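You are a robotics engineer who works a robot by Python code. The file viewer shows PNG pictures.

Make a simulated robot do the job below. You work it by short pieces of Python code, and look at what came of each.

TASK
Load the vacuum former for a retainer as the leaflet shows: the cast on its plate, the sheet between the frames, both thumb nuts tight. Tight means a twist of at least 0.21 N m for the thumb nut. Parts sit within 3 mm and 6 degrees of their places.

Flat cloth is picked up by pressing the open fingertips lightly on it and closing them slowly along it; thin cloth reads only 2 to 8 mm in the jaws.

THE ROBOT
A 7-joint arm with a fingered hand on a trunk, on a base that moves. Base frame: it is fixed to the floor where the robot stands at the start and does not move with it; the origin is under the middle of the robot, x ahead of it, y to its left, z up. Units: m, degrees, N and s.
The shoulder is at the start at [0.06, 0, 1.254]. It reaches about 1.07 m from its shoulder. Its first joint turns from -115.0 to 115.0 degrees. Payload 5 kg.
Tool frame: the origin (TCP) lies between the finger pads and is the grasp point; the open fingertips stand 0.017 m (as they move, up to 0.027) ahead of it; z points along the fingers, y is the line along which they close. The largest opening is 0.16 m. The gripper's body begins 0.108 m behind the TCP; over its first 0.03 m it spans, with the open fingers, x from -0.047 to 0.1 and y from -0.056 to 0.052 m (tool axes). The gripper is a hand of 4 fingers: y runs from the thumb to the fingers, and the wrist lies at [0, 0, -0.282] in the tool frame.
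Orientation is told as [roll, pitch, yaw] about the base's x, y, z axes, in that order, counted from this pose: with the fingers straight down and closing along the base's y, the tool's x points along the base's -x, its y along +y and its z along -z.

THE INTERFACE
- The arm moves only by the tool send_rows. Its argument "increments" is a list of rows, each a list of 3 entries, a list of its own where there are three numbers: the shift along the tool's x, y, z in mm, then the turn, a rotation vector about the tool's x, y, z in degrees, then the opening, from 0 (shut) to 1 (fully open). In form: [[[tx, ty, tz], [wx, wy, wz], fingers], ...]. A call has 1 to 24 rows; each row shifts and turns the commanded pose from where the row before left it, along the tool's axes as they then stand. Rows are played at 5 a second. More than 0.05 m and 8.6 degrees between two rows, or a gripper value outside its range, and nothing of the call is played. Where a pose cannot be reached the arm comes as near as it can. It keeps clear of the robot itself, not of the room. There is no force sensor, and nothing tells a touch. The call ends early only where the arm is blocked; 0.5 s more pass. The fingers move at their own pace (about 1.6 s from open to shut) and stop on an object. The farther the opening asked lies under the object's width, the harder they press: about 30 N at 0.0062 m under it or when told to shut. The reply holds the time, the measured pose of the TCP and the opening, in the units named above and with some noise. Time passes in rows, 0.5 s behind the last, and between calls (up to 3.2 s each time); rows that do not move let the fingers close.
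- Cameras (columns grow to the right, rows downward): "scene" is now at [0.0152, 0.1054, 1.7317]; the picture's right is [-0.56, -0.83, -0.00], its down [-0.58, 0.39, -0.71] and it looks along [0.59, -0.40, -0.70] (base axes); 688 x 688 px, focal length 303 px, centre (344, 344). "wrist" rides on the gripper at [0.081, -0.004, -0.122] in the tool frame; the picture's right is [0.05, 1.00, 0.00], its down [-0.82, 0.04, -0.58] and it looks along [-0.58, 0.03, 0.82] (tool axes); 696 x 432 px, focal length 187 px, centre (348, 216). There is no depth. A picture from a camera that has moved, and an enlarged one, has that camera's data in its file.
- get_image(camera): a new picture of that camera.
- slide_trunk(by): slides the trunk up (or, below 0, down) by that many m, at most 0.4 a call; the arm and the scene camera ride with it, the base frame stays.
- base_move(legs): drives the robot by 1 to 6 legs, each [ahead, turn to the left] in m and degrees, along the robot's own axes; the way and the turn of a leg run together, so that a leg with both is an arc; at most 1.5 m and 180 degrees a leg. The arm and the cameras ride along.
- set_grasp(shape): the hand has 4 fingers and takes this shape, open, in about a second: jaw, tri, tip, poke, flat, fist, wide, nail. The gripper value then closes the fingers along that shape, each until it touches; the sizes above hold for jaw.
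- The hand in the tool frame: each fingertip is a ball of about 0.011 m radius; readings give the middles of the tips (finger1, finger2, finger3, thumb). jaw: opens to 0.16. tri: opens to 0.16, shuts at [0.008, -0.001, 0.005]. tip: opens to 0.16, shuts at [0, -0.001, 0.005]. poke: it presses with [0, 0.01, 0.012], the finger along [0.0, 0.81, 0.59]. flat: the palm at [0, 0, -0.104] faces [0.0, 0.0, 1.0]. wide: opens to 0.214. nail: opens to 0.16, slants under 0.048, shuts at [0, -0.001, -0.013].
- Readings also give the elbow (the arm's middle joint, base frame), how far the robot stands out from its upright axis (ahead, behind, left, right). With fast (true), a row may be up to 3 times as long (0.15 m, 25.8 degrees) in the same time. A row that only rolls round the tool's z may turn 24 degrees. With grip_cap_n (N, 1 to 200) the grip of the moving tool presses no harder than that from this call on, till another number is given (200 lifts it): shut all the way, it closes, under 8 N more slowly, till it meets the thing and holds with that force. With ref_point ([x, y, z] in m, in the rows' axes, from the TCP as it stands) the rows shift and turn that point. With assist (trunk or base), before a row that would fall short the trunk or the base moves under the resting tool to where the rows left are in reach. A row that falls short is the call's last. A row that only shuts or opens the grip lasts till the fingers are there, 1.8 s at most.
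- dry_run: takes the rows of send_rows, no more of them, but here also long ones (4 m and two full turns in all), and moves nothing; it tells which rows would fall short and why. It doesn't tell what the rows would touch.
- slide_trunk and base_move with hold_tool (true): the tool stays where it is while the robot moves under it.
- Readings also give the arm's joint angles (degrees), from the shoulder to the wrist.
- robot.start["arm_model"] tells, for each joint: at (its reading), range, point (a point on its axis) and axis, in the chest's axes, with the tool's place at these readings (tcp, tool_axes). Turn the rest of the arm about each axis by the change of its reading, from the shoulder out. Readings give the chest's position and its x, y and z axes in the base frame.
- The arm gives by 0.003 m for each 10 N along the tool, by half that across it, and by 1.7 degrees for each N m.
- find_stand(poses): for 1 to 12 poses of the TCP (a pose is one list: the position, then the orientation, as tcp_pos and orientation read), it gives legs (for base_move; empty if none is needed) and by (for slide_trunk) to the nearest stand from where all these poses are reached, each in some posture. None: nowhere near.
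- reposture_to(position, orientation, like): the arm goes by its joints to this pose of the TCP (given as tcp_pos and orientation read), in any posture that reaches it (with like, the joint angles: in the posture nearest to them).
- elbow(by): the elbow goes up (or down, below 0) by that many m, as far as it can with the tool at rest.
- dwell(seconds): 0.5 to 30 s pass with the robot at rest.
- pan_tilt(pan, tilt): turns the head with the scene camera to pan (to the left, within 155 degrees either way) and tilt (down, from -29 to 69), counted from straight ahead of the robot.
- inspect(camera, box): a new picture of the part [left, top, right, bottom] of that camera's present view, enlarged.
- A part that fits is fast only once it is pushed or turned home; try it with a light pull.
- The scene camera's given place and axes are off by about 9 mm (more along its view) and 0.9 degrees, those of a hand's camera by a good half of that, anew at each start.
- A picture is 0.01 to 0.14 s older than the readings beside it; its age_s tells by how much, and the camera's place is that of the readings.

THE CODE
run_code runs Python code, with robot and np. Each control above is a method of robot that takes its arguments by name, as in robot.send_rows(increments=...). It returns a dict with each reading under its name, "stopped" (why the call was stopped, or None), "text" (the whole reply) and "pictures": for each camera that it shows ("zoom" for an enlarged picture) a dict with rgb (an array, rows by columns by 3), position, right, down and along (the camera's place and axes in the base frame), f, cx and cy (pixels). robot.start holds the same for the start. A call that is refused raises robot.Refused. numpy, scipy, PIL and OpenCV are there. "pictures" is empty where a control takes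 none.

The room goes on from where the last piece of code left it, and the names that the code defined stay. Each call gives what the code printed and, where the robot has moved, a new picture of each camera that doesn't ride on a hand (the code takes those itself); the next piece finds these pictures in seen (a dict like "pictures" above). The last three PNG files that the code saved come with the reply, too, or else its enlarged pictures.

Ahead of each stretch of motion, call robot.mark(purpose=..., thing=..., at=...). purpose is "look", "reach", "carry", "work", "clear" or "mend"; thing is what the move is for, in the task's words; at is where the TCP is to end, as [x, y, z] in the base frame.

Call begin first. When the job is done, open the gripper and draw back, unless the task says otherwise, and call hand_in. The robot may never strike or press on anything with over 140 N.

Request:
begin()

```text
The code runs in /workdir/runs/start0.
time: 0.0
tcp_pos: [-0.0242, -0.4632, 1.2266]
orientation: [-0.1, 0.0, 0.0]
grip_width: 0.1598
shape: jaw
fingertips: [[0.0308, 0.09, 0.007], [0.0, 0.0898, 0.0073], [-0.0301, 0.0898, 0.0075], [-0.0002, -0.0922, 0.004]]
joint angles: [48.7, 14.8, -59.4, 105.4, -8.9, 79.9, 134.7]
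elbow: [0.1131, -0.1112, 1.6228]
trunk travel left (down, up): [-0.863, 0.127]
robot x, y, heading: [0.0016, -0.0025, 0.1]
stands out: [0.302, 0.302, 0.345, 0.572]
chest position: [0.0008, -0.0002, 1.2531]
chest axes: [[1.0, 0.0, 0.0], [0.0, 1.0, 0.0001], [0.0, -0.0001, 1.0]]
head pan, tilt: [-34.2, 44.5]
at 0 s; pictures: scene
```

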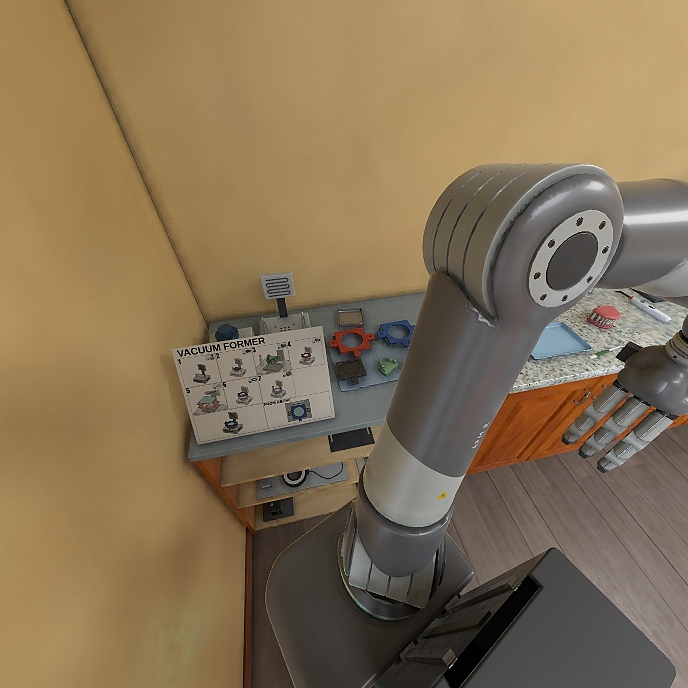

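```python
import json
print({k:v for k,v in robot.start.items() if k not in('pictures',)})
from PIL import Image
def save(p,name,scale=1):
    im=Image.fromarray(np.asarray(p['rgb']).astype('uint8'))
    if scale!=1: im=im.resize((int(im.width*scale),int(im.height*scale)),Image.LANCZOS)
    im.save(name)
r=robot.inspect(camera='scene',box=[165,315,345,455])
z=r['pictures']['zoom'];print({k:v for k,v in z.items() if k!='rgb'},z['rgb'].shape); save(z,'a.png')
r=robot.inspect(camera='scene',box=[310,290,430,410]);save(r['pictures']['zoom'],'b.png')
r=robot.inspect(camera='scene',box=[200,250,330,380]);save(r['pictures']['zoom'],'c.png')
```

```text
{'stopped': None, 'text': 'time: 0.0\ntcp_pos: [-0.0242, -0.4632, 1.2266]\norientation: [-0.1, 0.0, 0.0]\ngrip_width: 0.1598\nshape: jaw\nfingertips: [[0.0308, 0.09, 0.007], [0.0, 0.0898, 0.0073], [-0.0301, 0.0898, 0.0075], [-0.0002, -0.0922, 0.004]]\njoint angles: [48.7, 14.8, -59.4, 105.4, -8.9, 79.9, 134.7]\nelbow: [0.1131, -0.1112, 1.6228]\ntrunk travel left (down, up): [-0.863, 0.127]\nrobot x, y, heading: [0.0016, -0.0025, 0.1]\nstands out: [0.302, 0.302, 0.345, 0.572]\nchest position: [0.0008, -0.0002, 1.2531]\nchest axes: [[1.0, 0.0, 0.0], [0.0, 1.0, 0.0001], [0.0, -0.0001, 1.0]]\nhead pan, tilt: [-34.2, 44.5]', 'time': 0.0, 'tcp_pos': [-0.0242, -0.4632, 1.2266], 'orientation': [-0.1, 0.0, 0.0], 'grip_width': 0.1598, 'shape': 'jaw', 'fingertips': [[0.0308, 0.09, 0.007], [0.0, 0.0898, 0.0073], [-0.0301, 0.0898, 0.0075], [-0.0002, -0.0922, 0.004]], 'joint angles': [48.7, 14.8, -59.4, 105.4, -8.9, 79.9, 134.7], 'elbow': [0.1131, -0.1112, 1.6228], 'trunk travel left (down, up)': [-0.863, 0.127], 'robot x, y, heading': [0.0016, -0.0025, 0.1], 'stands out': [0.302, 0.302, 0.345, 0.572], 'chest position': [0.0008, -0.0002, 1.2531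], 'chest axes': [[1.0, 0.0, 0.0], [0.0, 1.0, 0.0001], [0.0, -0.0001, 1.0]], 'head pan, tilt': [-34.2, 44.5], 'arm_model': {'at': [48.72, 14.83, -59.4, 105.37, -8.94, 79.9, 134.66], 'range': [[-112.0, 112.0], [-18.0, 155.0], [-147.0, 147.0], [2.0, 147.0], [-164.0, 164.0], [-164.0, 164.0], [-172.0, 172.0]], 'point': [[0.06, 0.0001, -0.0999], [0.06, 0.0001, 0.0001], [0.0796, -0.0222, 0.1123], [0.1126, -0.1114, 0.3689], [0.0709, -0.2358, 0.3564], [-0.0241, -0.4639, 0.2543], [-0.0241, -0.4639, 0.1843]], 'axis': [[0.0, -0.0001, -1.0], [0.7515, 0.6598, -0.0001], [0.1688, -0.1922, 0.9667], [0.9315, -0.2895, -0.2203], [-0.3554, -0.8532, -0.3817], [0.6086, -0.616, -0.5002], [0.0, 0.0, -1.0]], 'slides': [False, False, False, False, False, False, False], 'tcp': [-0.0241, -0.4639, -0.0274], 'tool_axes': [[-1.0, 0.0, 0.0], [0.0, 1.0, 0.0], [0.0, 0.0, -1.0]]}}
{'position': array([0.0152, 0.1054, 1.7317]), 'right': array([-5.617e-01, -8.273e-01, -1.000e-04]), 'down': array([-0.5797,  0.3936, -0.7135]), 'along': array([ 0.5903, -0.4007, -0.7007]), 'f': 1157.5, 'cx': 684.2, 'cy': 187.3, 'age_s': 0.026} (688, 688, 3)
at 0 s; pictures: a.png, b.png, c.png
```

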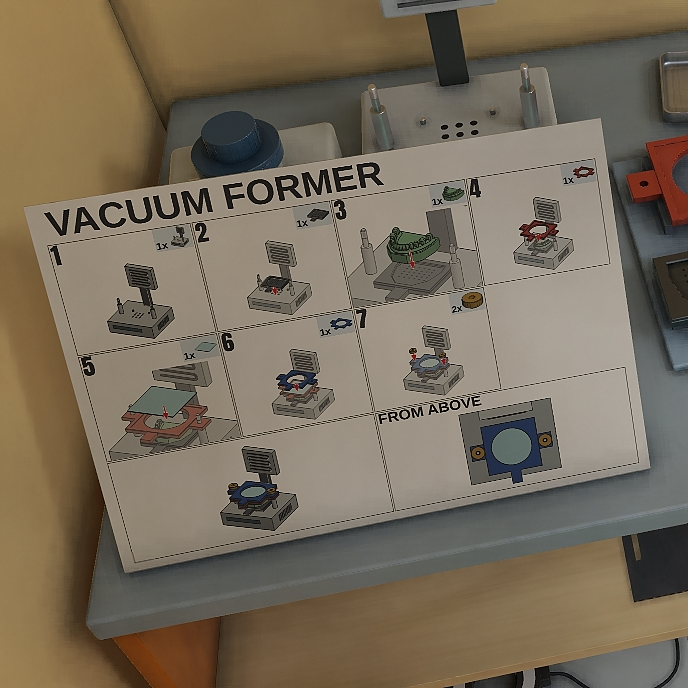

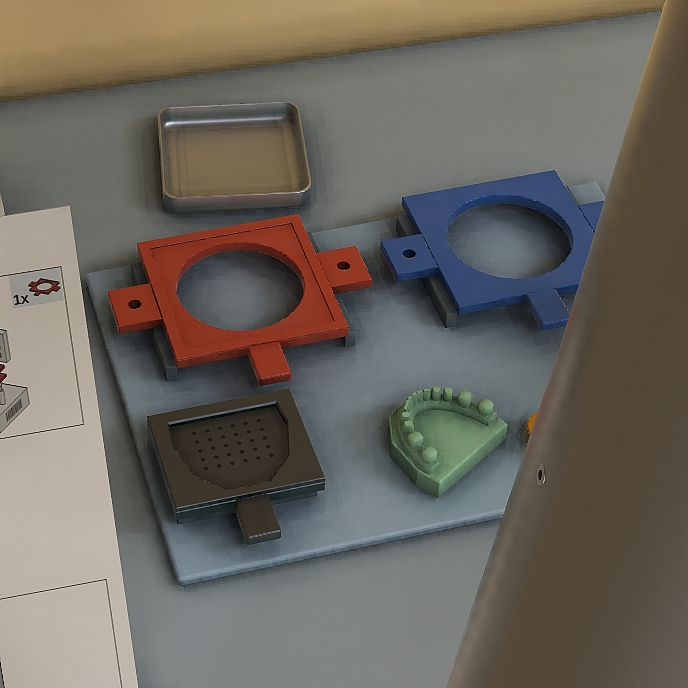

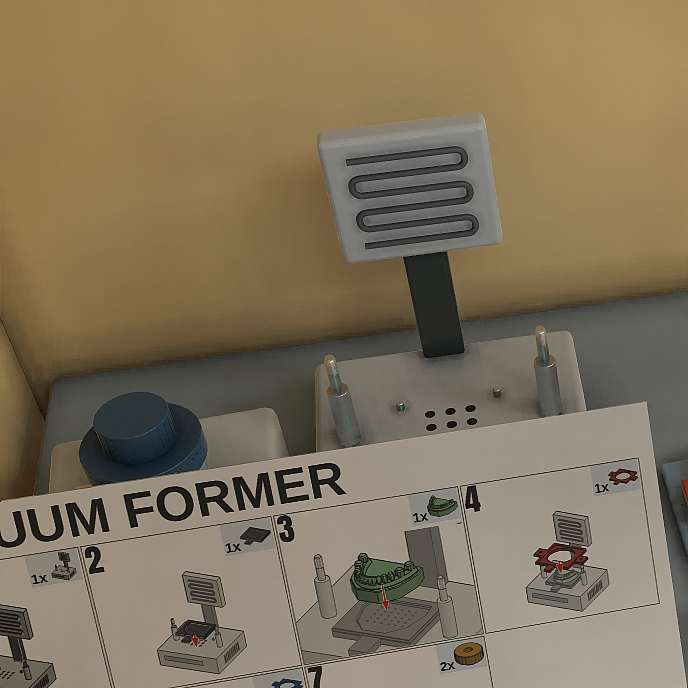

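```python
def zoom(box,name,cam='scene',scale=1):
    r=robot.inspect(camera=cam,box=[int(b) for b in box]); p=r['pictures']['zoom']; save(p,name,scale); return p
zoom([212,335,292,415],'a.png',scale=1.5)
zoom([245,335,325,415],'b.png',scale=1.5)
zoom([255,375,335,445],'c.png',scale=1.5)
```

```text
at 0 s; pictures: a.png, b.png, c.png
```

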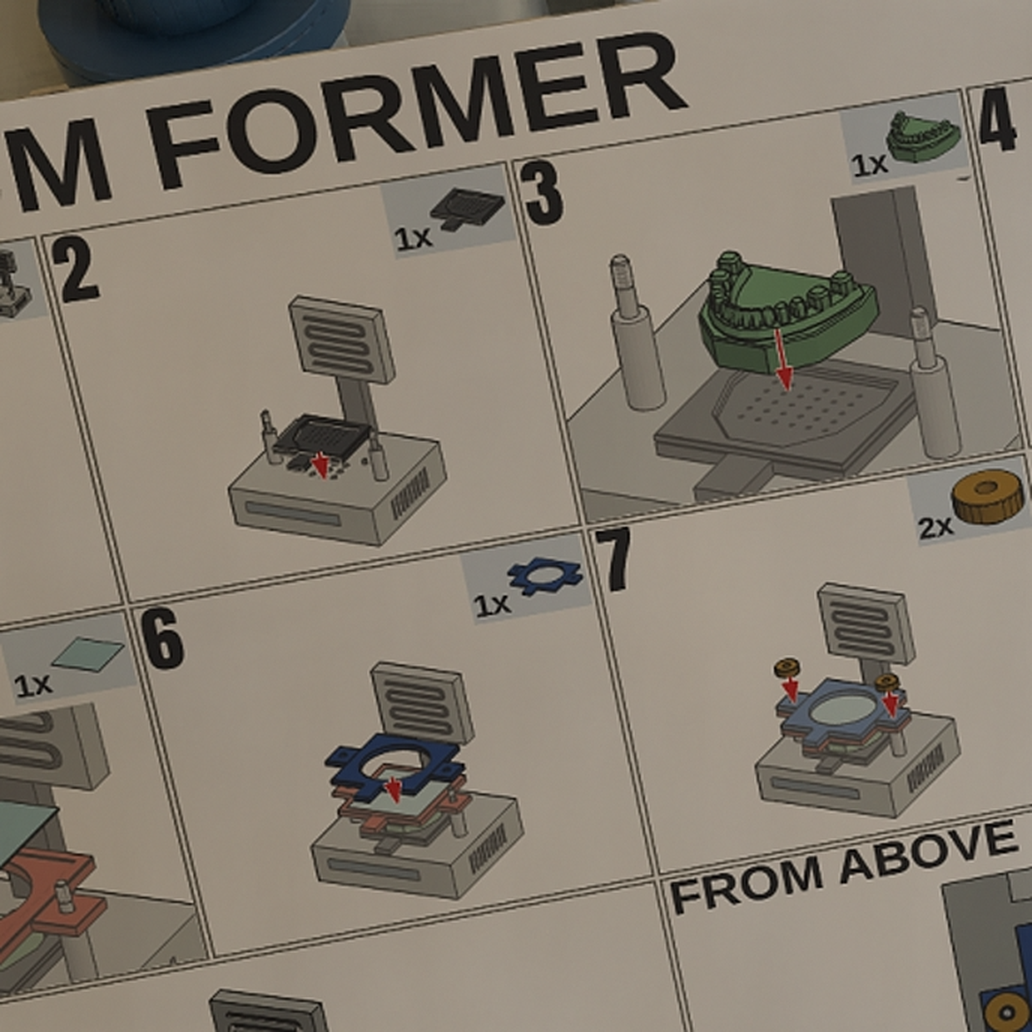

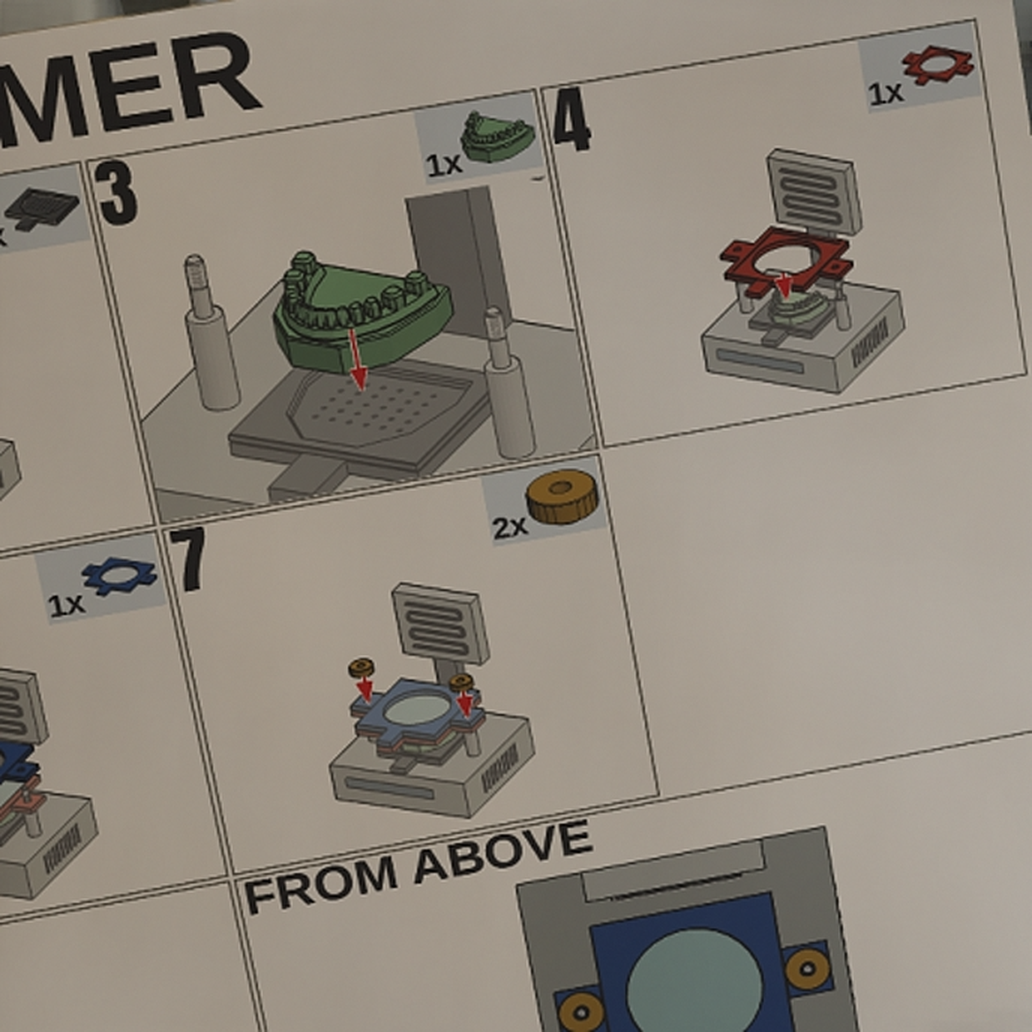

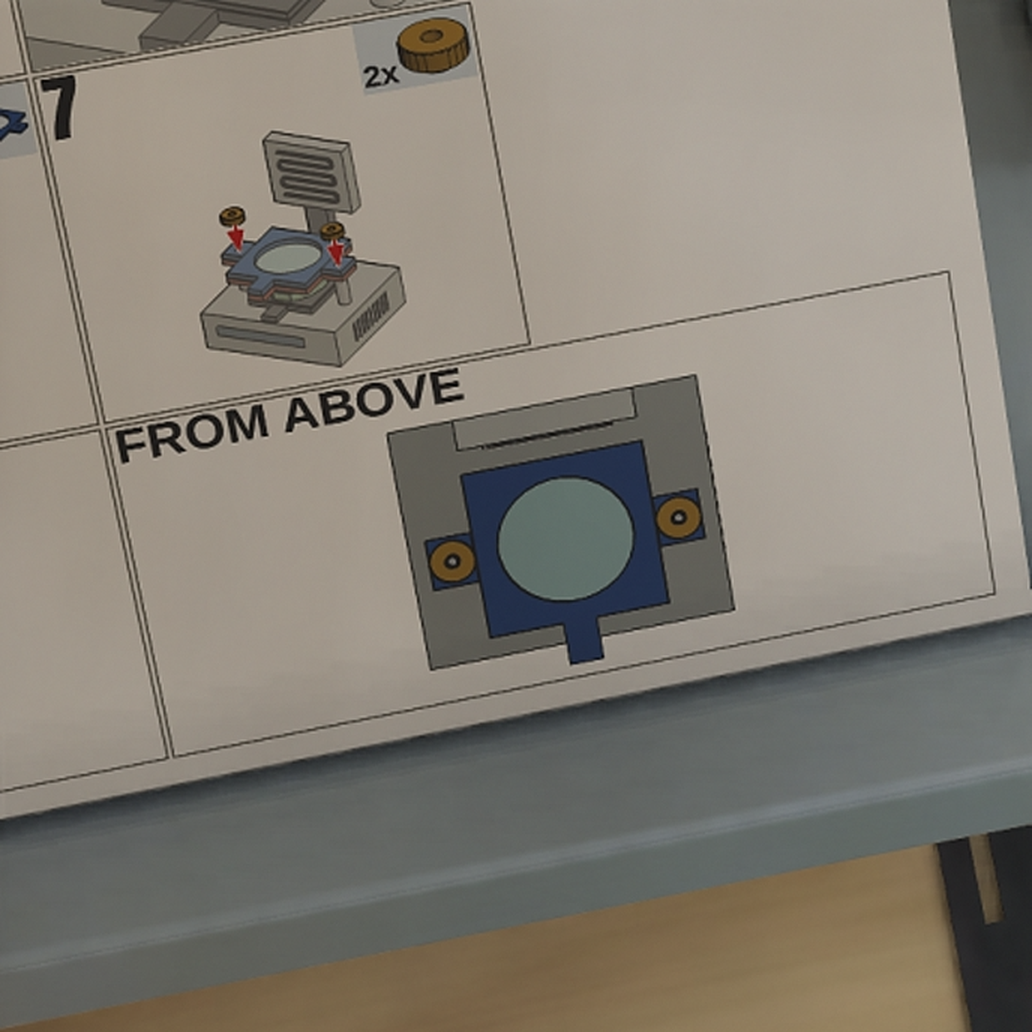

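```python
zoom([170,365,260,445],'a.png',scale=1.5)
r=robot.get_image(camera='wrist');w0=r['pictures']['wrist'];save(w0,'b.png',1.5)
print({k:v for k,v in w0.items() if k!='rgb'})
zoom([480,250,688,450],'c.png')
s0=robot.start['pictures']['scene']
def ray(p,u,v):
    d=np.array(p['along'])+np.array(p['right'])*(u-p['cx'])/p['f']+np.array(p['down'])*(v-p['cy'])/p['f']
    return np.array(p['position'],float),d/np.linalg.norm(d)
def hit(p,u,v,z):
    o,d=ray(p,u,v); return o+d*(z-o[2])/d[2]
def proj(p,X):
    X=np.atleast_2d(X)-np.array(p['position'])
    zz=X@np.array(p['along'])
    return np.stack([p['cx']+p['f']*(X@np.array(p['right']))/zz,p['cy']+p['f']*(X@np.array(p['down']))/zz],-1).squeeze()
np.set_printoptions(precision=4,suppress=True)
for z in (0.75,0.85,0.9):
  print(z,[hit(s0,*q,z) for q in [(188,460),(208,322),(385,418),(420,292),(351,342),(397,331),(351,369),(388,367),(284,325)]])
```

```text
{'position': array([-0.1046, -0.4673,  1.349 ]), 'right': array([-5.190e-02,  9.987e-01, -3.000e-04]), 'down': array([0.8162, 0.0427, 0.5762]), 'along': array([ 0.5754,  0.0297, -0.8173]), 'f': 187.2, 'cx': 348.0, 'cy': 216.0, 'age_s': 0.036}
0.75 [array([0.678 , 0.2831, 0.75  ]), array([1.3538, 0.0181, 0.75  ]), array([ 0.4332, -0.3619,  0.75  ]), array([ 0.9471, -1.0423,  0.75  ]), array([ 0.8349, -0.4904,  0.75  ]), array([ 0.7724, -0.7185,  0.75  ]), array([ 0.6995, -0.3952,  0.75  ]), array([ 0.6194, -0.5331,  0.75  ]), array([ 1.1197, -0.2859,  0.75  ])]
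0.85 [array([0.6105, 0.265 , 0.85  ]), array([1.2175, 0.027 , 0.85  ]), array([ 0.3906, -0.3143,  0.85  ]), array([ 0.8522, -0.9253,  0.85  ]), array([ 0.7514, -0.4297,  0.85  ]), array([ 0.6953, -0.6346,  0.85  ]), array([ 0.6298, -0.3442,  0.85  ]), array([ 0.5579, -0.4681,  0.85  ]), array([ 1.0072, -0.2461,  0.85  ])]
0.9 [array([0.5767, 0.2559, 0.9   ]), array([1.1493, 0.0314, 0.9   ]), array([ 0.3693, -0.2905,  0.9   ]), array([ 0.8047, -0.8669,  0.9   ]), array([ 0.7097, -0.3994,  0.9   ]), array([ 0.6567, -0.5926,  0.9   ]), array([ 0.5949, -0.3187,  0.9   ]), array([ 0.5271, -0.4356,  0.9   ]), array([ 0.951 , -0.2261,  0.9   ])]
at 0 s; pictures: a.png, b.png, c.png
```

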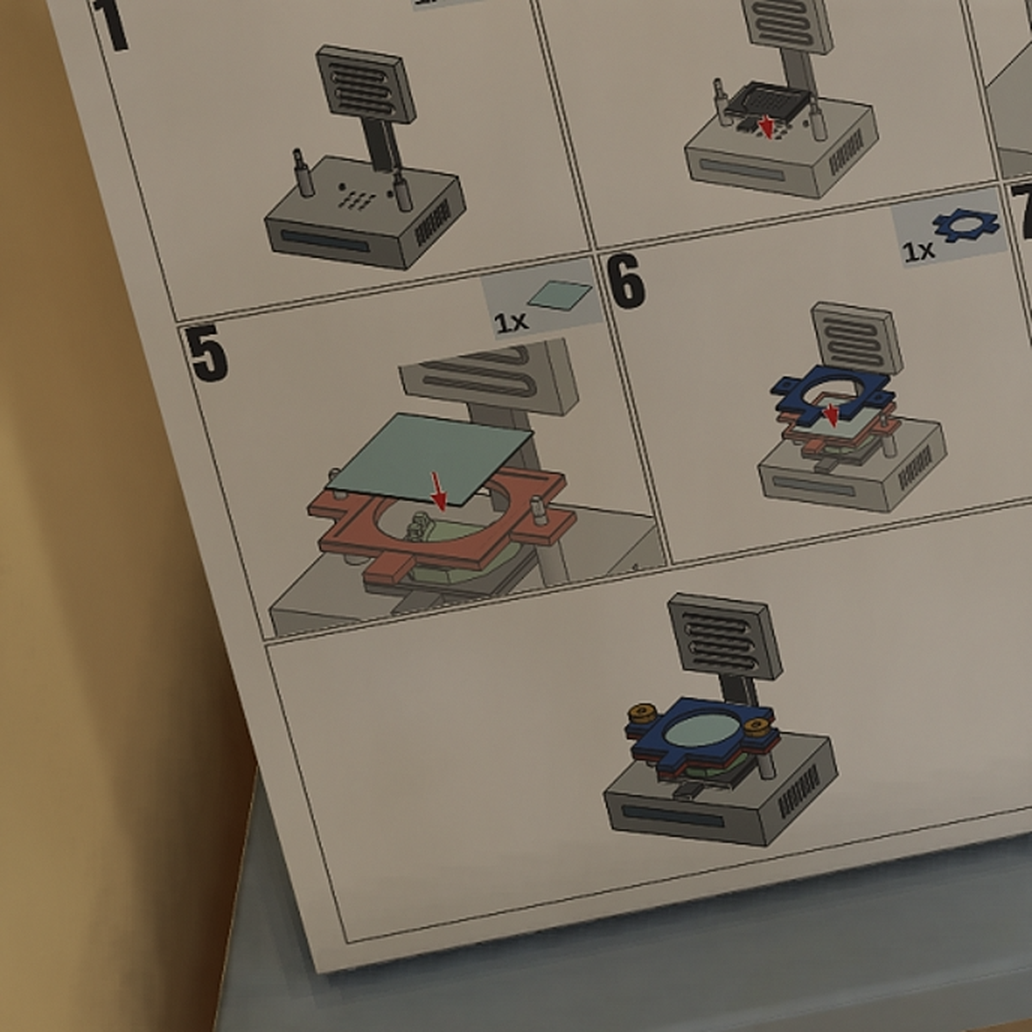

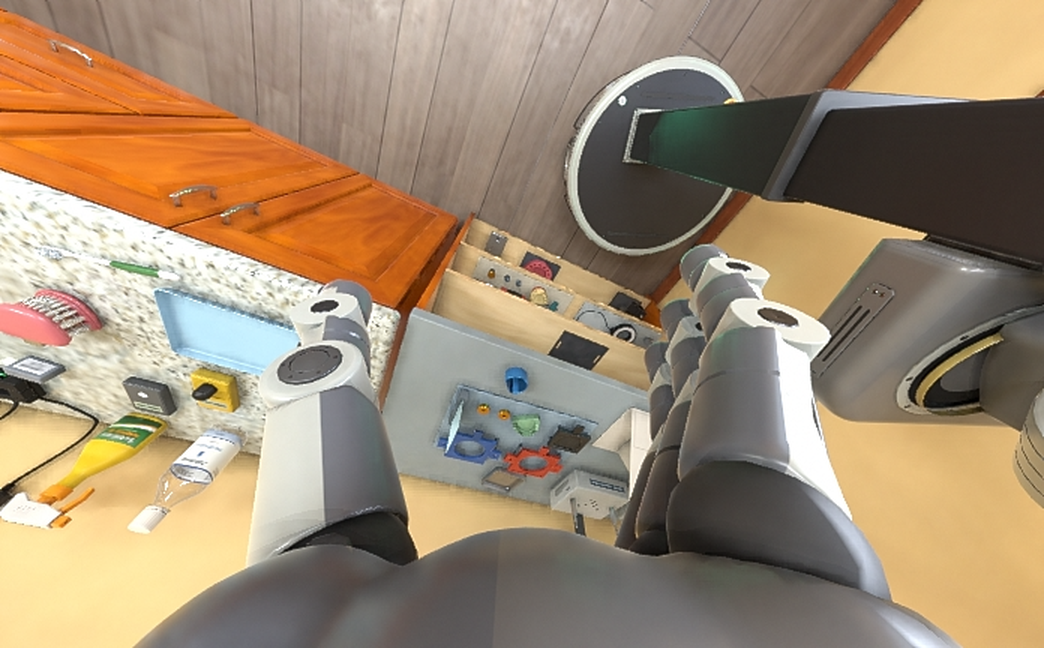

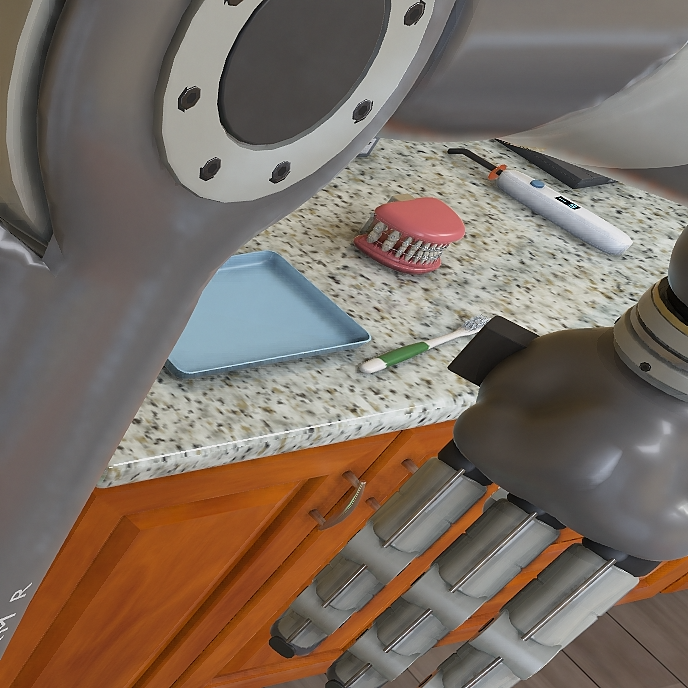

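```python
wz0=zoom([280,230,400,350],'a.png',cam='wrist',scale=1.5)
print(wz0['rgb'].shape,{k:v for k,v in wz0.items() if k!='rgb'})
wz1=zoom([350,270,440,360],'b.png',cam='wrist',scale=1.5)
sz0=zoom([310,290,430,410],'c.png',scale=1.5)
```

```text
(432, 696, 3) {'position': array([-0.1046, -0.4673,  1.349 ]), 'right': array([-0.0519,  0.9987, -0.0003]), 'down': array([0.8162, 0.0427, 0.5762]), 'along': array([ 0.5754,  0.0297, -0.8173]), 'f': 673.9, 'cx': 376.8, 'cy': -50.4, 'age_s': 0.036}
at 0 s; pictures: a.png, b.png, c.png
```

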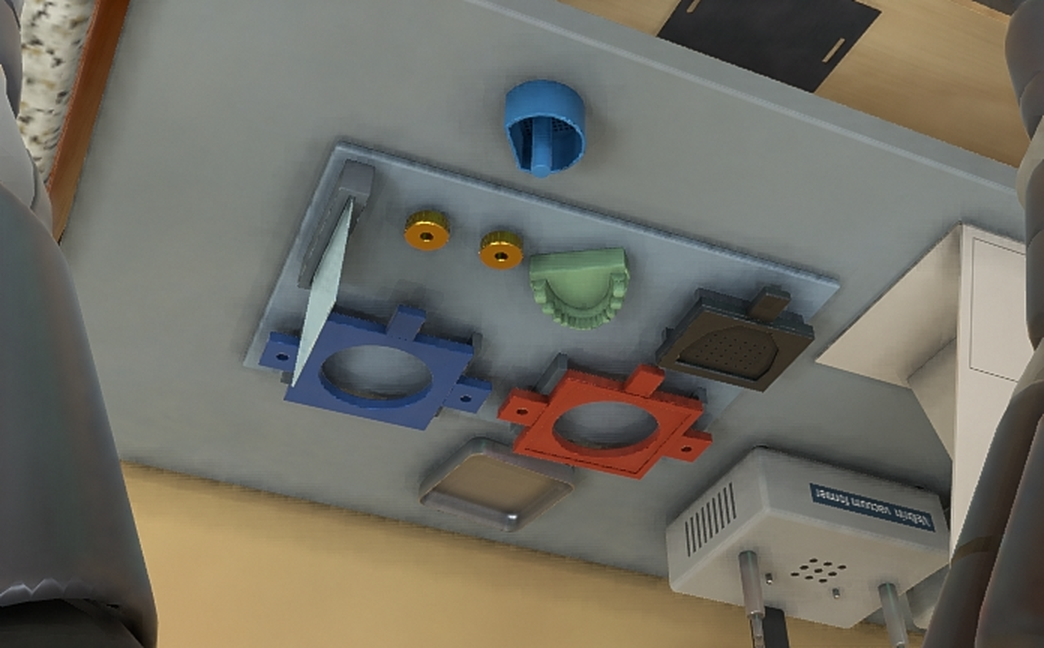

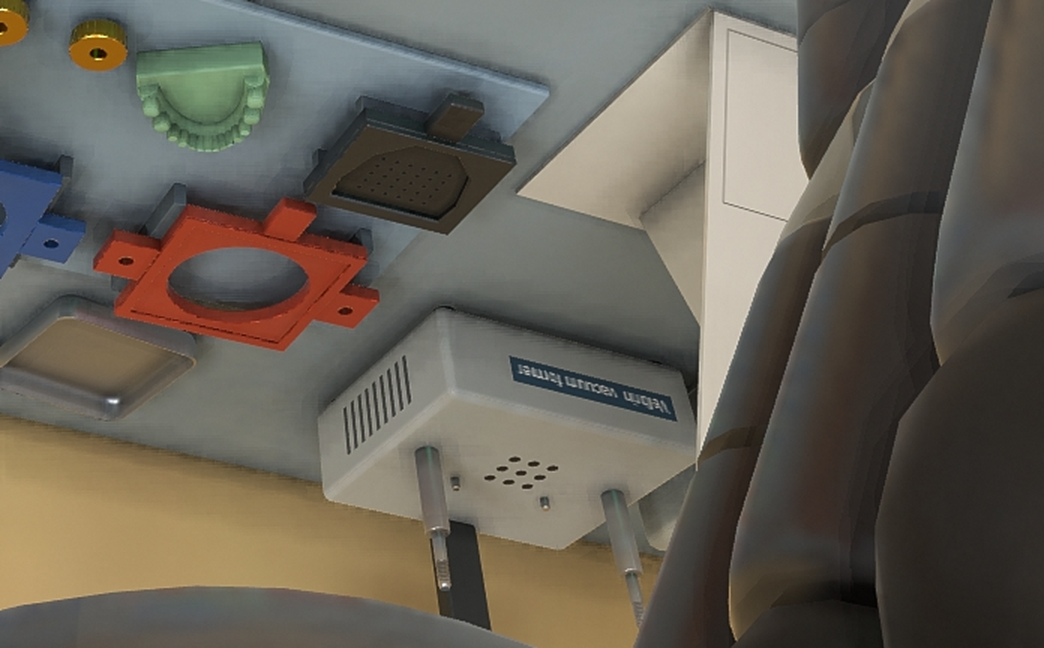

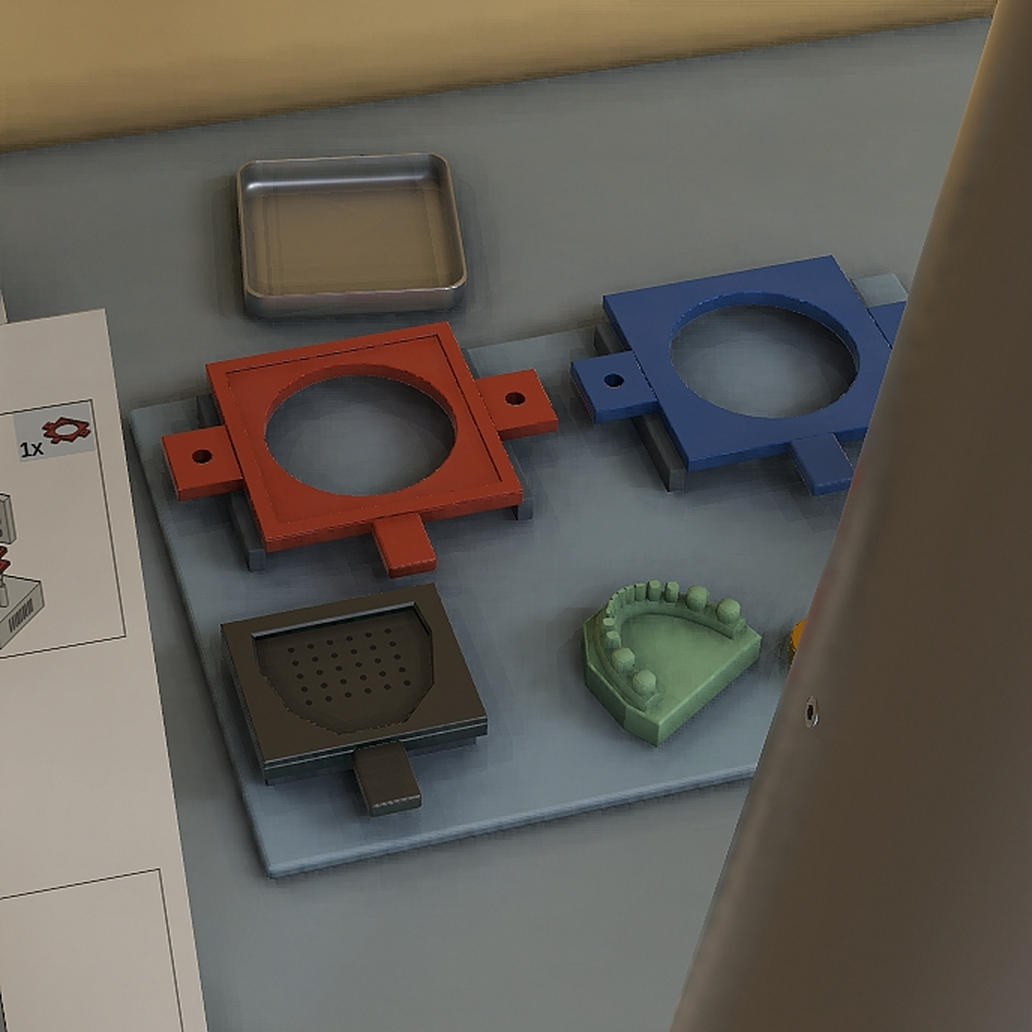

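```python
def tri(*obs):
    A=np.zeros((3,3));b=np.zeros(3);R=[]
    for p,u,v in obs:
        o,d=ray(p,u,v);M=np.eye(3)-np.outer(d,d);A+=M;b+=M@o;R.append((o,M))
    X=np.linalg.solve(A,b)
    return X,[round(float(np.linalg.norm(M@(X-o)))*1000,1) for o,M in R]
sz1=zoom([200,250,330,380],'a.png',scale=1.5)
def S(p,u,v,s=1.5): return (p,u/s,v/s)
print('redL',tri(S(sz0,201,456),S(wz0,686,449)))
print('redR',tri(S(sz0,514,398),S(wz0,522,411)))
print('blueL',tri(S(sz0,613,380),S(wz0,465,398)))
print('matFL',tri(S(sz0,268,872),S(wz0,839,281)))
print('postR',tri((sz1,541,329),S(wz1,445,586)))
print('pinR',tri((sz1,497,391),S(wz1,456,486)))
print('pinL',tri((sz1,401,404),S(wz1,545,506)))
print('plateFL',tri(S(sz0,264,763),S(wz1,516,162)))
print('plateFR',tri(S(sz0,487,715),S(wz1,364,122)))
print('plateBL',tri(S(sz0,222,624),S(wz1,447,234)))
print('plateBR',tri(S(sz0,433,584),S(wz1,304,194)))
print('leaflet BR',tri((s0,334.5,417.5),S(wz1,712,10)))
```

```text
redL (array([ 0.7244, -0.3261,  0.9188]), [2.8, 2.8])
redR (array([ 0.6749, -0.4634,  0.919 ]), [3.9, 3.9])
blueL (array([ 0.6592, -0.5085,  0.9186]), [4.0, 4.0])
matFL (array([ 0.5326, -0.2338,  0.8925]), [4.1, 4.1])
postR (array([ 0.8344, -0.2623,  1.0257]), [2.5, 2.5])
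pinR (array([ 0.8704, -0.2375,  0.9557]), [1.8, 1.8])
pinL (array([ 0.897 , -0.1726,  0.9557]), [1.6, 1.6])
plateFL (array([ 0.5617, -0.2515,  0.9197]), [3.4, 3.4])
plateFR (array([ 0.5317, -0.3397,  0.9189]), [4.0, 4.0])
plateBL (array([ 0.633 , -0.2779,  0.9206]), [3.1, 3.1])
plateBR (array([ 0.6027, -0.3647,  0.9181]), [4.2, 4.2])
leaflet BR (array([ 0.4616, -0.1612,  0.892 ]), [2.6, 2.6])
at 0 s; pictures: a.png
```

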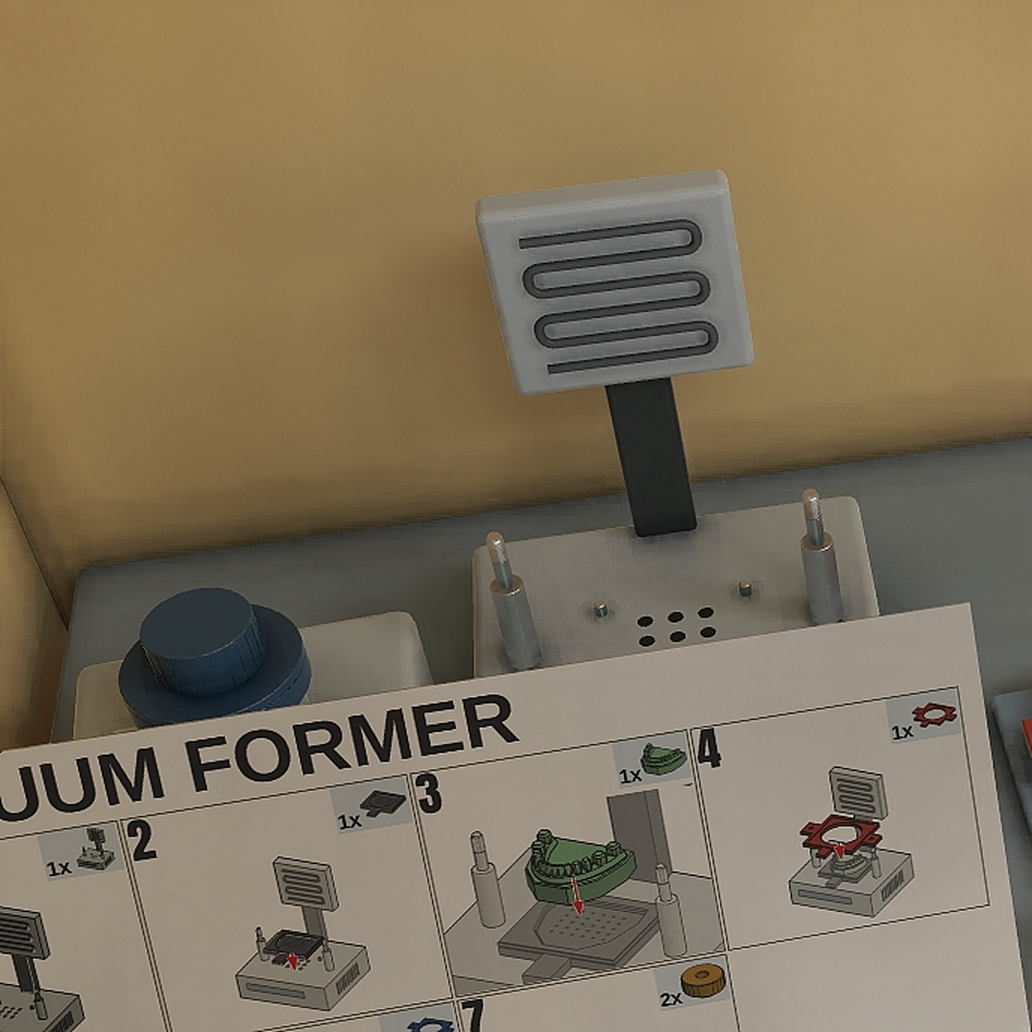

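```python
th=np.radians(-19.8)
U=np.array([np.cos(th),np.sin(th),0]);V=np.array([-np.sin(th),np.cos(th),0]);Z=np.array([0,0,1.])
B=np.stack([U,V,Z],1)
def tob(X): return np.asarray(X)@B
def frb(X): return np.asarray(X)@B.T
def hitp(p,u,v,n,c):
    o,d=ray(p,u,v); return o+d*(c-o@n)/(d@n)
lz=zoom([165,315,345,455],'a.png')
BR=tob(hit(lz,650,468,0.892));BL=tob(hit(lz,124,572,0.892));print('leaf',BR,BL)
print('leaf top',tob(hitp(lz,601,119,V,BR[1])),tob(hitp(lz,24,207,V,BL[1])))
print('bench front L',tob(hit(lz,88,625,0.888)),tob(hit(lz,680,512,0.888)))
print('bench back',tob(hit(s0,208,322,0.888)),tob(hit(s0,420,292,0.888)))
print('floor', tob(hit(s0,256,531,0.0)), tob(hit(w0,473/1.5,216/1.5,0)), tob(hit(w0,652/1.5,300/1.5,0)))
print('bench from wrist',tob(hit(wz0,470/1.5,2/1.5,0.888)),tob(hit(wz0,1020/1.5,195/1.5,0.888)))
col=tob(hit(sz1,668/1.5,533/1.5,0.953));print('column foot',col)
for n,q in dict(hBL=(520,394),hBR=(754,362),hTL=(476,219),hTR=(728,188),hTRb=(724,171)).items():
    print(n,tob(hitp(sz1,q[0]/1.5,q[1]/1.5,U,col[0]-0.005)))
for n,q in dict(pL=(495,537),pR=(811,493)).items(): print(n,tob(hit(sz1,q[0]/1.5,q[1]/1.5,1.0257)))
for n,q in dict(nut1=(427,236),nut2=(501,256),cast=(580,295),bluehR=(282,357),bluehL=(465,398)).items(): print(n,tob(hit(wz0,q[0]/1.5,q[1]/1.5,0.905 if n[0]=='n' else 0.919)))
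a=tob(hit(wz0,352/1.5,197/1.5,0.91));b=tob(hit(wz0,310/1.5,288/1.5,0.91));print('sheet bottom',a,b)
print('sheet top',tob(hitp(wz0,333/1.5,308/1.5,V,a[1])),tob(hitp(wz0,292/1.5,388/1.5,V,a[1])))
print('cup',tob(hit(wz0,545/1.5,110/1.5,0.89)))
print(robot.find_stand(poses=[list(frb([0.874,0.182,1.03]))+[0,0,-19.8],list(frb([0.874,0.109,0.96]))+[0,0,-19.8],list(frb([0.72,-0.35,0.92]))+[0,0,-19.8]])['text'])
```

```text
leaf [0.4917 0.0022 0.892 ] [0.503  0.4173 0.892 ]
leaf top [0.6284 0.0022 1.1603] [0.6579 0.4173 1.1421]
bench front L [0.4675 0.4413 0.888 ] [ 0.4484 -0.0125  0.888 ]
bench back [1.0864 0.4234 0.888 ] [ 1.0663 -0.5524  0.888 ]
floor [0.5007 0.4258 0.    ] [ 0.4612 -0.5528  0.    ] [0.5077 0.4941 0.    ]
bench from wrist [ 0.433  -0.3795  0.888 ] [0.4483 0.0271 0.888 ]
column foot [0.9565 0.1031 0.953 ]
hBL [0.9515 0.1596 1.0533]
hBR [0.9515 0.0486 1.0521]
hTL [0.9515 0.1617 1.1492]
hTR [0.9515 0.0496 1.148 ]
hTRb [0.9515 0.0503 1.1568]
pL [0.882  0.1806 1.0257]
pR [0.8781 0.0349 1.0257]
nut1 [ 0.6266 -0.3402  0.905 ]
nut2 [ 0.6274 -0.2856  0.905 ]
cast [ 0.6288 -0.225   0.919 ]
bluehR [ 0.785  -0.3997  0.919 ]
bluehL [ 0.7848 -0.2553  0.919 ]
sheet bottom [ 0.6012 -0.3996  0.91  ] [ 0.7077 -0.4003  0.91  ]
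sheet top [ 0.581  -0.3996  1.0047] [ 0.683  -0.3996  0.998 ]
cup [ 0.4969 -0.3057  0.89  ]
legs: [[0.15, 0.0]]
by: 0.0
at 0 s; pictures: scene, a.png
```

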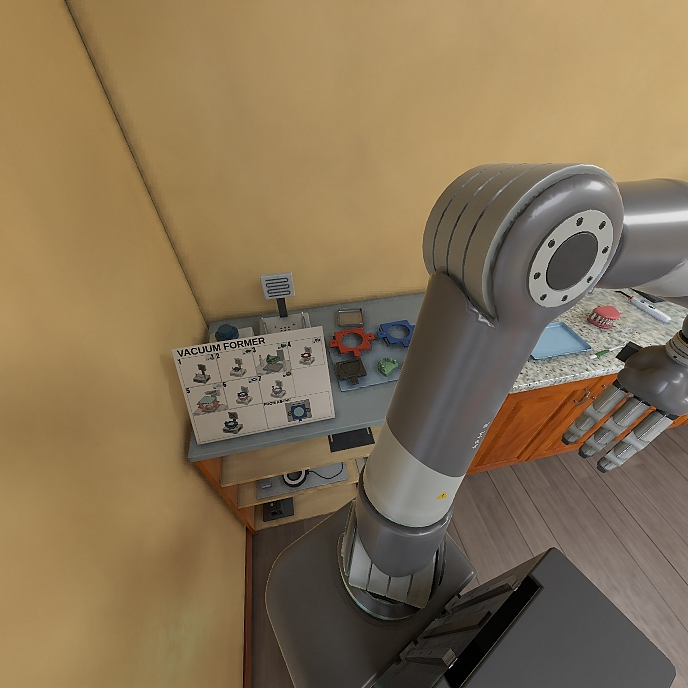

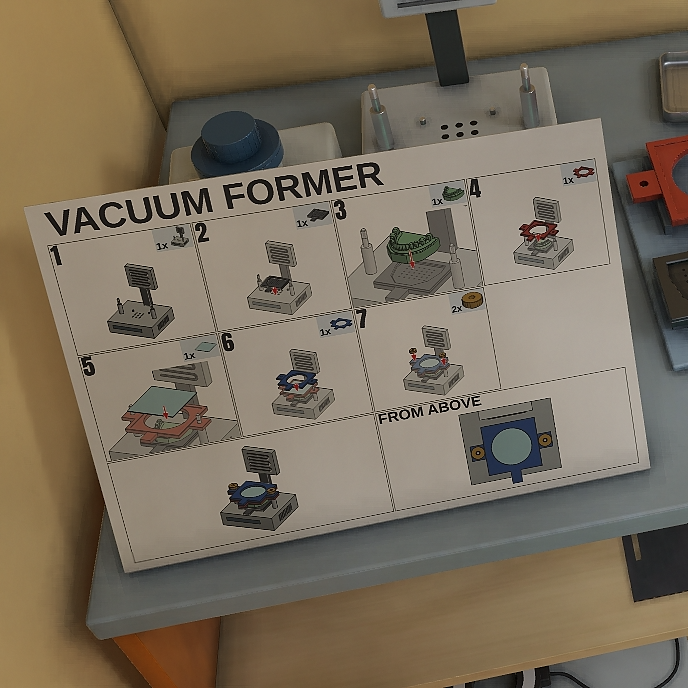

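```python
from scipy.spatial.transform import Rotation as Rot, Slerp
from scipy.optimize import least_squares
th=np.radians(-21.2); BY=-21.2
U=np.array([np.cos(th),np.sin(th),0]);V=np.array([-np.sin(th),np.cos(th),0]);B=np.stack([U,V,Z],1)
AM=robot.start['arm_model'];q0=np.array(AM['at']);PT=np.array(AM['point']);AX=np.array(AM['axis']);RG=np.array(AM['range'])
R0=np.diag([-1.,1,-1])
def o2R(o): return Rot.from_euler('xyz',o,degrees=True).as_matrix()@R0
def R2o(R): return Rot.from_matrix(R@R0.T).as_euler('xyz',degrees=True)
def fk(q):
    R=np.eye(3);t=np.zeros(3);P=[]
    for i in range(7):
        P.append(R@PT[i]+t)
        Ri=Rot.from_rotvec(AX[i]/np.linalg.norm(AX[i])*np.radians(q[i]-q0[i])).as_matrix()
        t=R@(PT[i]-Ri@PT[i])+t;R=R@Ri
    return R@np.array(AM['tcp'])+t,R@R0,np.array(P)
def ik(p,R,qs,chest,hd,w=1e-3,qref=None):
    C=Rot.from_euler('z',hd,degrees=True).as_matrix()
    pl=C.T@(p-chest);Rl=C.T@R
    if qref is None:qref=qs
    def f(q):
        a,b,_=fk(q);return np.r_[(a-pl)*10,Rot.from_matrix(b@Rl.T).as_rotvec(),w*np.radians(q-qref)]
    s=least_squares(f,np.clip(qs,RG[:,0]+.1,RG[:,1]-.1),bounds=(RG[:,0],RG[:,1]))
    P=fk(s.x)[2]@C.T+chest
    return s.x,np.linalg.norm(s.fun[:6]),P
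print(fk(q0)[2])
chest=frb([0.125,0.02,1.253])
def Rb(yaw,tilt=None):
    return o2R([0,0,BY+yaw])
qs=np.array([20,60,-60,80,0,70,90.])
for n,p,y in [('plate',[0.63,-0.075,0.915],90),('platep',[0.86,0.13,0.96],90),('cast',[0.63,-0.21,0.91],-55),('cast2',[0.63,-0.21,0.91],125),('castp',[0.875,0.13,0.98],90),('castp',[0.875,0.13,0.98],-90),('red',[0.73,-0.115,0.92],90),('nutL',[0.875,0.205,1.03],0),('nutLhi',[0.875,0.205,1.08],0),('nutR',[0.875,0.06,1.03],0)]:
    q,e,P=ik(frb(p),Rb(y),qs,chest,BY);print(n,y,q.round(0),round(e,4),tob(P[3]))
```

```text
[[ 0.06    0.0001 -0.0999]
 [ 0.06    0.0001  0.0001]
 [ 0.0796 -0.0222  0.1123]
 [ 0.1126 -0.1114  0.3689]
 [ 0.0709 -0.2358  0.3564]
 [-0.0241 -0.4639  0.2543]
 [-0.0241 -0.4639  0.1843]]
plate 90 [-22.  45. -40. 120.  42.  40. 114.] 0.0 [0.4664 0.1063 1.5073]
platep 90 [-33.  64. -45.  70.  25.  74. 145.] 0.0 [0.5019 0.195  1.3953]
cast -55 [ -24.  125. -107.  111.   47.  164.  172.] 0.0983 [0.4978 0.1165 1.0432]
cast2 125 [  5.  44. -26. 111.  26.  38.  79.] 0.0 [ 0.4772 -0.0251  1.5056]
castp 90 [-32.  65. -45.  66.  22.  78. 145.] 0.0 [0.5069 0.1875 1.3931]
castp -90 [-11.  56.  -4.  66. -15.  68. -12.] 0.0 [0.5229 0.0834 1.4348]
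red 90 [-17.  54. -41. 100.  34.  54. 117.] 0.0 [0.5089 0.0908 1.4564]
nutL 0 [  5.  63.  44.  59. 164. -85. 149.] 0.0 [0.5425 0.0136 1.406 ]
nutLhi 0 [  7.  61.  50.  57. 164. -93. 152.] 0.0 [0.5376 0.0069 1.4165]
nutR 0 [ -27.  109. -133.   68.   55.  164.  172.] 0.0293 [0.5303 0.166  1.1495]
at 0 s; pictures: none, as the robot has not moved
```

```python
def ik_sw(p,R,sw,chest,hd,flip=False):
    # sw: elbow swivel, 0 up, + to the right
    C=Rot.from_euler('z',hd,degrees=True).as_matrix()
    pl=C.T@(p-chest);Rl=C.T@R
    W=pl-Rl[:,2]*0.2817;Sh=PT[1];a=(W-Sh)/np.linalg.norm(W-Sh)
    up=Z-a*(a@Z);up/=np.linalg.norm(up);rt=np.cross(a,up)
    def f(q4):
        P=fk(np.r_[q4,0,0,0])[2];e=P[3]-Sh
        return np.r_[(P[5]-W)*10,np.arctan2(e@rt,e@up)-np.radians(sw)]
    s=least_squares(f,[0,60,sw*0.8,70],bounds=(RG[:4,0],RG[:4,1]))
    def g(q3): return Rot.from_matrix(fk(np.r_[s.x,q3])[1]@Rl.T).as_rotvec()
    best=None
    for j7 in(-120,0,120):
        t=least_squares(g,[150 if flip else -20,-70 if flip else 70,j7])
        x=(t.x+180)%360-180
        if t.cost<1e-8 and (x[1]<0)==flip: best=x;break
    if best is None: best=np.array([x[0]+180,-x[1],x[2]+180]);best=(best+180)%360-180
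    q=np.r_[s.x,best];return q,np.linalg.norm(s.fun),fk(q)[2]@C.T+chest
for n,p in [('plate',[0.63,-0.075,0.915]),('former',[0.83,0.13,1.0]),('nutL',[0.875,0.205,1.03])]:
  for sw in(-30,0,30,60,90,110):
    q,e,P=ik_sw(frb(p),Rb(90),sw,chest,BY);print(n,sw,q.round(0),round(e,3),tob(P[3]))
```

```text
plate -30 [-25.  46. -43. 120.  45.  43. 111.] 0.0 [0.4687 0.122  1.4988]
plate 0 [ 12.  36.   0. 120.  -7.  27. 161.] 0.0 [ 0.4406 -0.0345  1.541 ]
plate 30 [  49.   46.   43.  120.  -67.   43. -157.] 0.0 [ 0.4023 -0.1889  1.4988]
plate 60 [  67.   68.   68.  120. -100.   71. -153.] 0.0 [ 0.3639 -0.2997  1.3833]
plate 90 [  73.   93.   84.  120. -129.  104. -165.] 0.0 [ 0.3359 -0.3372  1.2256]
plate 110 [  73.  111.   94.  120. -153.  130.  177.] 0.0 [ 0.3268 -0.3157  1.1177]
former -30 [-33.  54. -38.  78.  16.  70. 149.] 0.0 [0.4777 0.1792 1.4536]
former 0 [-10.  48.   0.  78. -17.  63. 173.] 0.0 [0.4946 0.0728 1.4824]
former 30 [  13.   54.   38.   78.  -55.   70. -168.] 0.0 [ 0.5139 -0.0331  1.4536]
former 60 [  26.   69.   68.   78.  -90.   88. -162.] 0.0 [ 0.5305 -0.1103  1.3748]
former 90 [  30.   88.   92.   78. -125.  112. -168.] 0.0 [ 0.54   -0.1379  1.2672]
former 110 [  28.  101.  107.   78. -152.  132.  179.] 0.0 [ 0.541  -0.1246  1.1936]
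nutL -30 [-32.  60. -35.  59.   9.  82. 156.] 0.0 [0.4953 0.1854 1.4192]
nutL 0 [-15.  55.   0.  59. -22.  77. 173.] 0.0 [0.5142 0.1083 1.4404]
nutL 30 [   2.   60.   35.   59.  -56.   82. -173.] 0.0 [0.5364 0.0321 1.4192]
nutL 60 [  12.   71.   66.   59.  -90.   96. -168.] 0.0 [ 0.5561 -0.0228  1.3612]
nutL 90 [  15.   86.   92.   59. -126.  115. -174.] 0.0 [ 0.5678 -0.0417  1.2821]
nutL 110 [  13.   96.  110.   59. -153.  131.  176.] 0.0 [ 0.5696 -0.0313  1.228 ]
at 0 s; pictures: none, as the robot has not moved
```

```python
robot.mark(purpose='reach',thing='plate',at=[round(float(x),3) for x in frb([0.63,-0.075,0.915])])
r=robot.base_move(legs=[[0.125,-28]])
print(r['text']); last=r
print(r['pictures'].keys())
```

```text
time: 1.8
tcp_pos: [-0.116, -0.4313, 1.2273]
orientation: [0.0, 0.0, -27.4]
grip_width: 0.1598
shape: jaw
fingertips: [[0.0308, 0.09, 0.007], [0.0, 0.0898, 0.0073], [-0.0301, 0.0898, 0.0075], [-0.0002, -0.0922, 0.004]]
joint angles: [48.8, 14.9, -59.4, 105.4, -8.9, 79.9, 134.6]
elbow: [0.1703, -0.1792, 1.6222]
trunk travel left (down, up): [-0.863, 0.127]
robot x, y, heading: [0.1207, -0.0284, -27.3]
stands out: [0.302, 0.302, 0.345, 0.572]
chest position: [0.1208, -0.0299, 1.2544]
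chest axes: [[0.8882, -0.4594, 0.0001], [0.4594, 0.8882, 0.0], [-0.0001, 0.0, 1.0]]
head pan, tilt: [-34.2, 44.5]
dict_keys([])
at 2 s; pictures: scene
```

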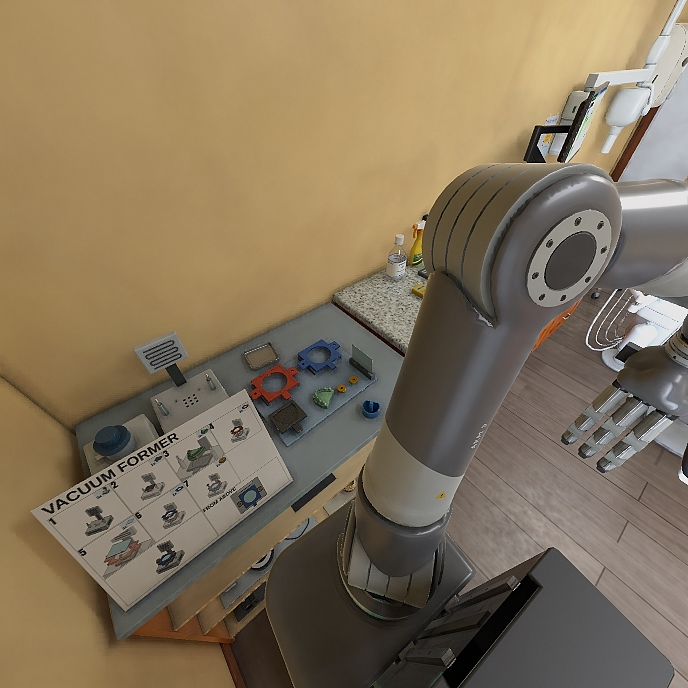

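```python
s1=seen['scene'];print({k:v for k,v in s1.items() if k!='rgb'})
A1=zoom([128,325,243,440],'a.png',scale=1.5)
A2=zoom([238,345,353,460],'b.png',scale=1.5)
A3=zoom([285,320,400,435],'c.png',scale=1.5)
```

```text
{'position': array([0.1825, 0.0576, 1.7317]), 'right': array([-0.879 , -0.4768, -0.0001]), 'down': array([-0.334 ,  0.6159, -0.7135]), 'along': array([ 0.3403, -0.6272, -0.7006]), 'f': 302.8, 'cx': 344.0, 'cy': 344.0, 'age_s': 0.036}
at 2 s; pictures: a.png, b.png, c.png
```

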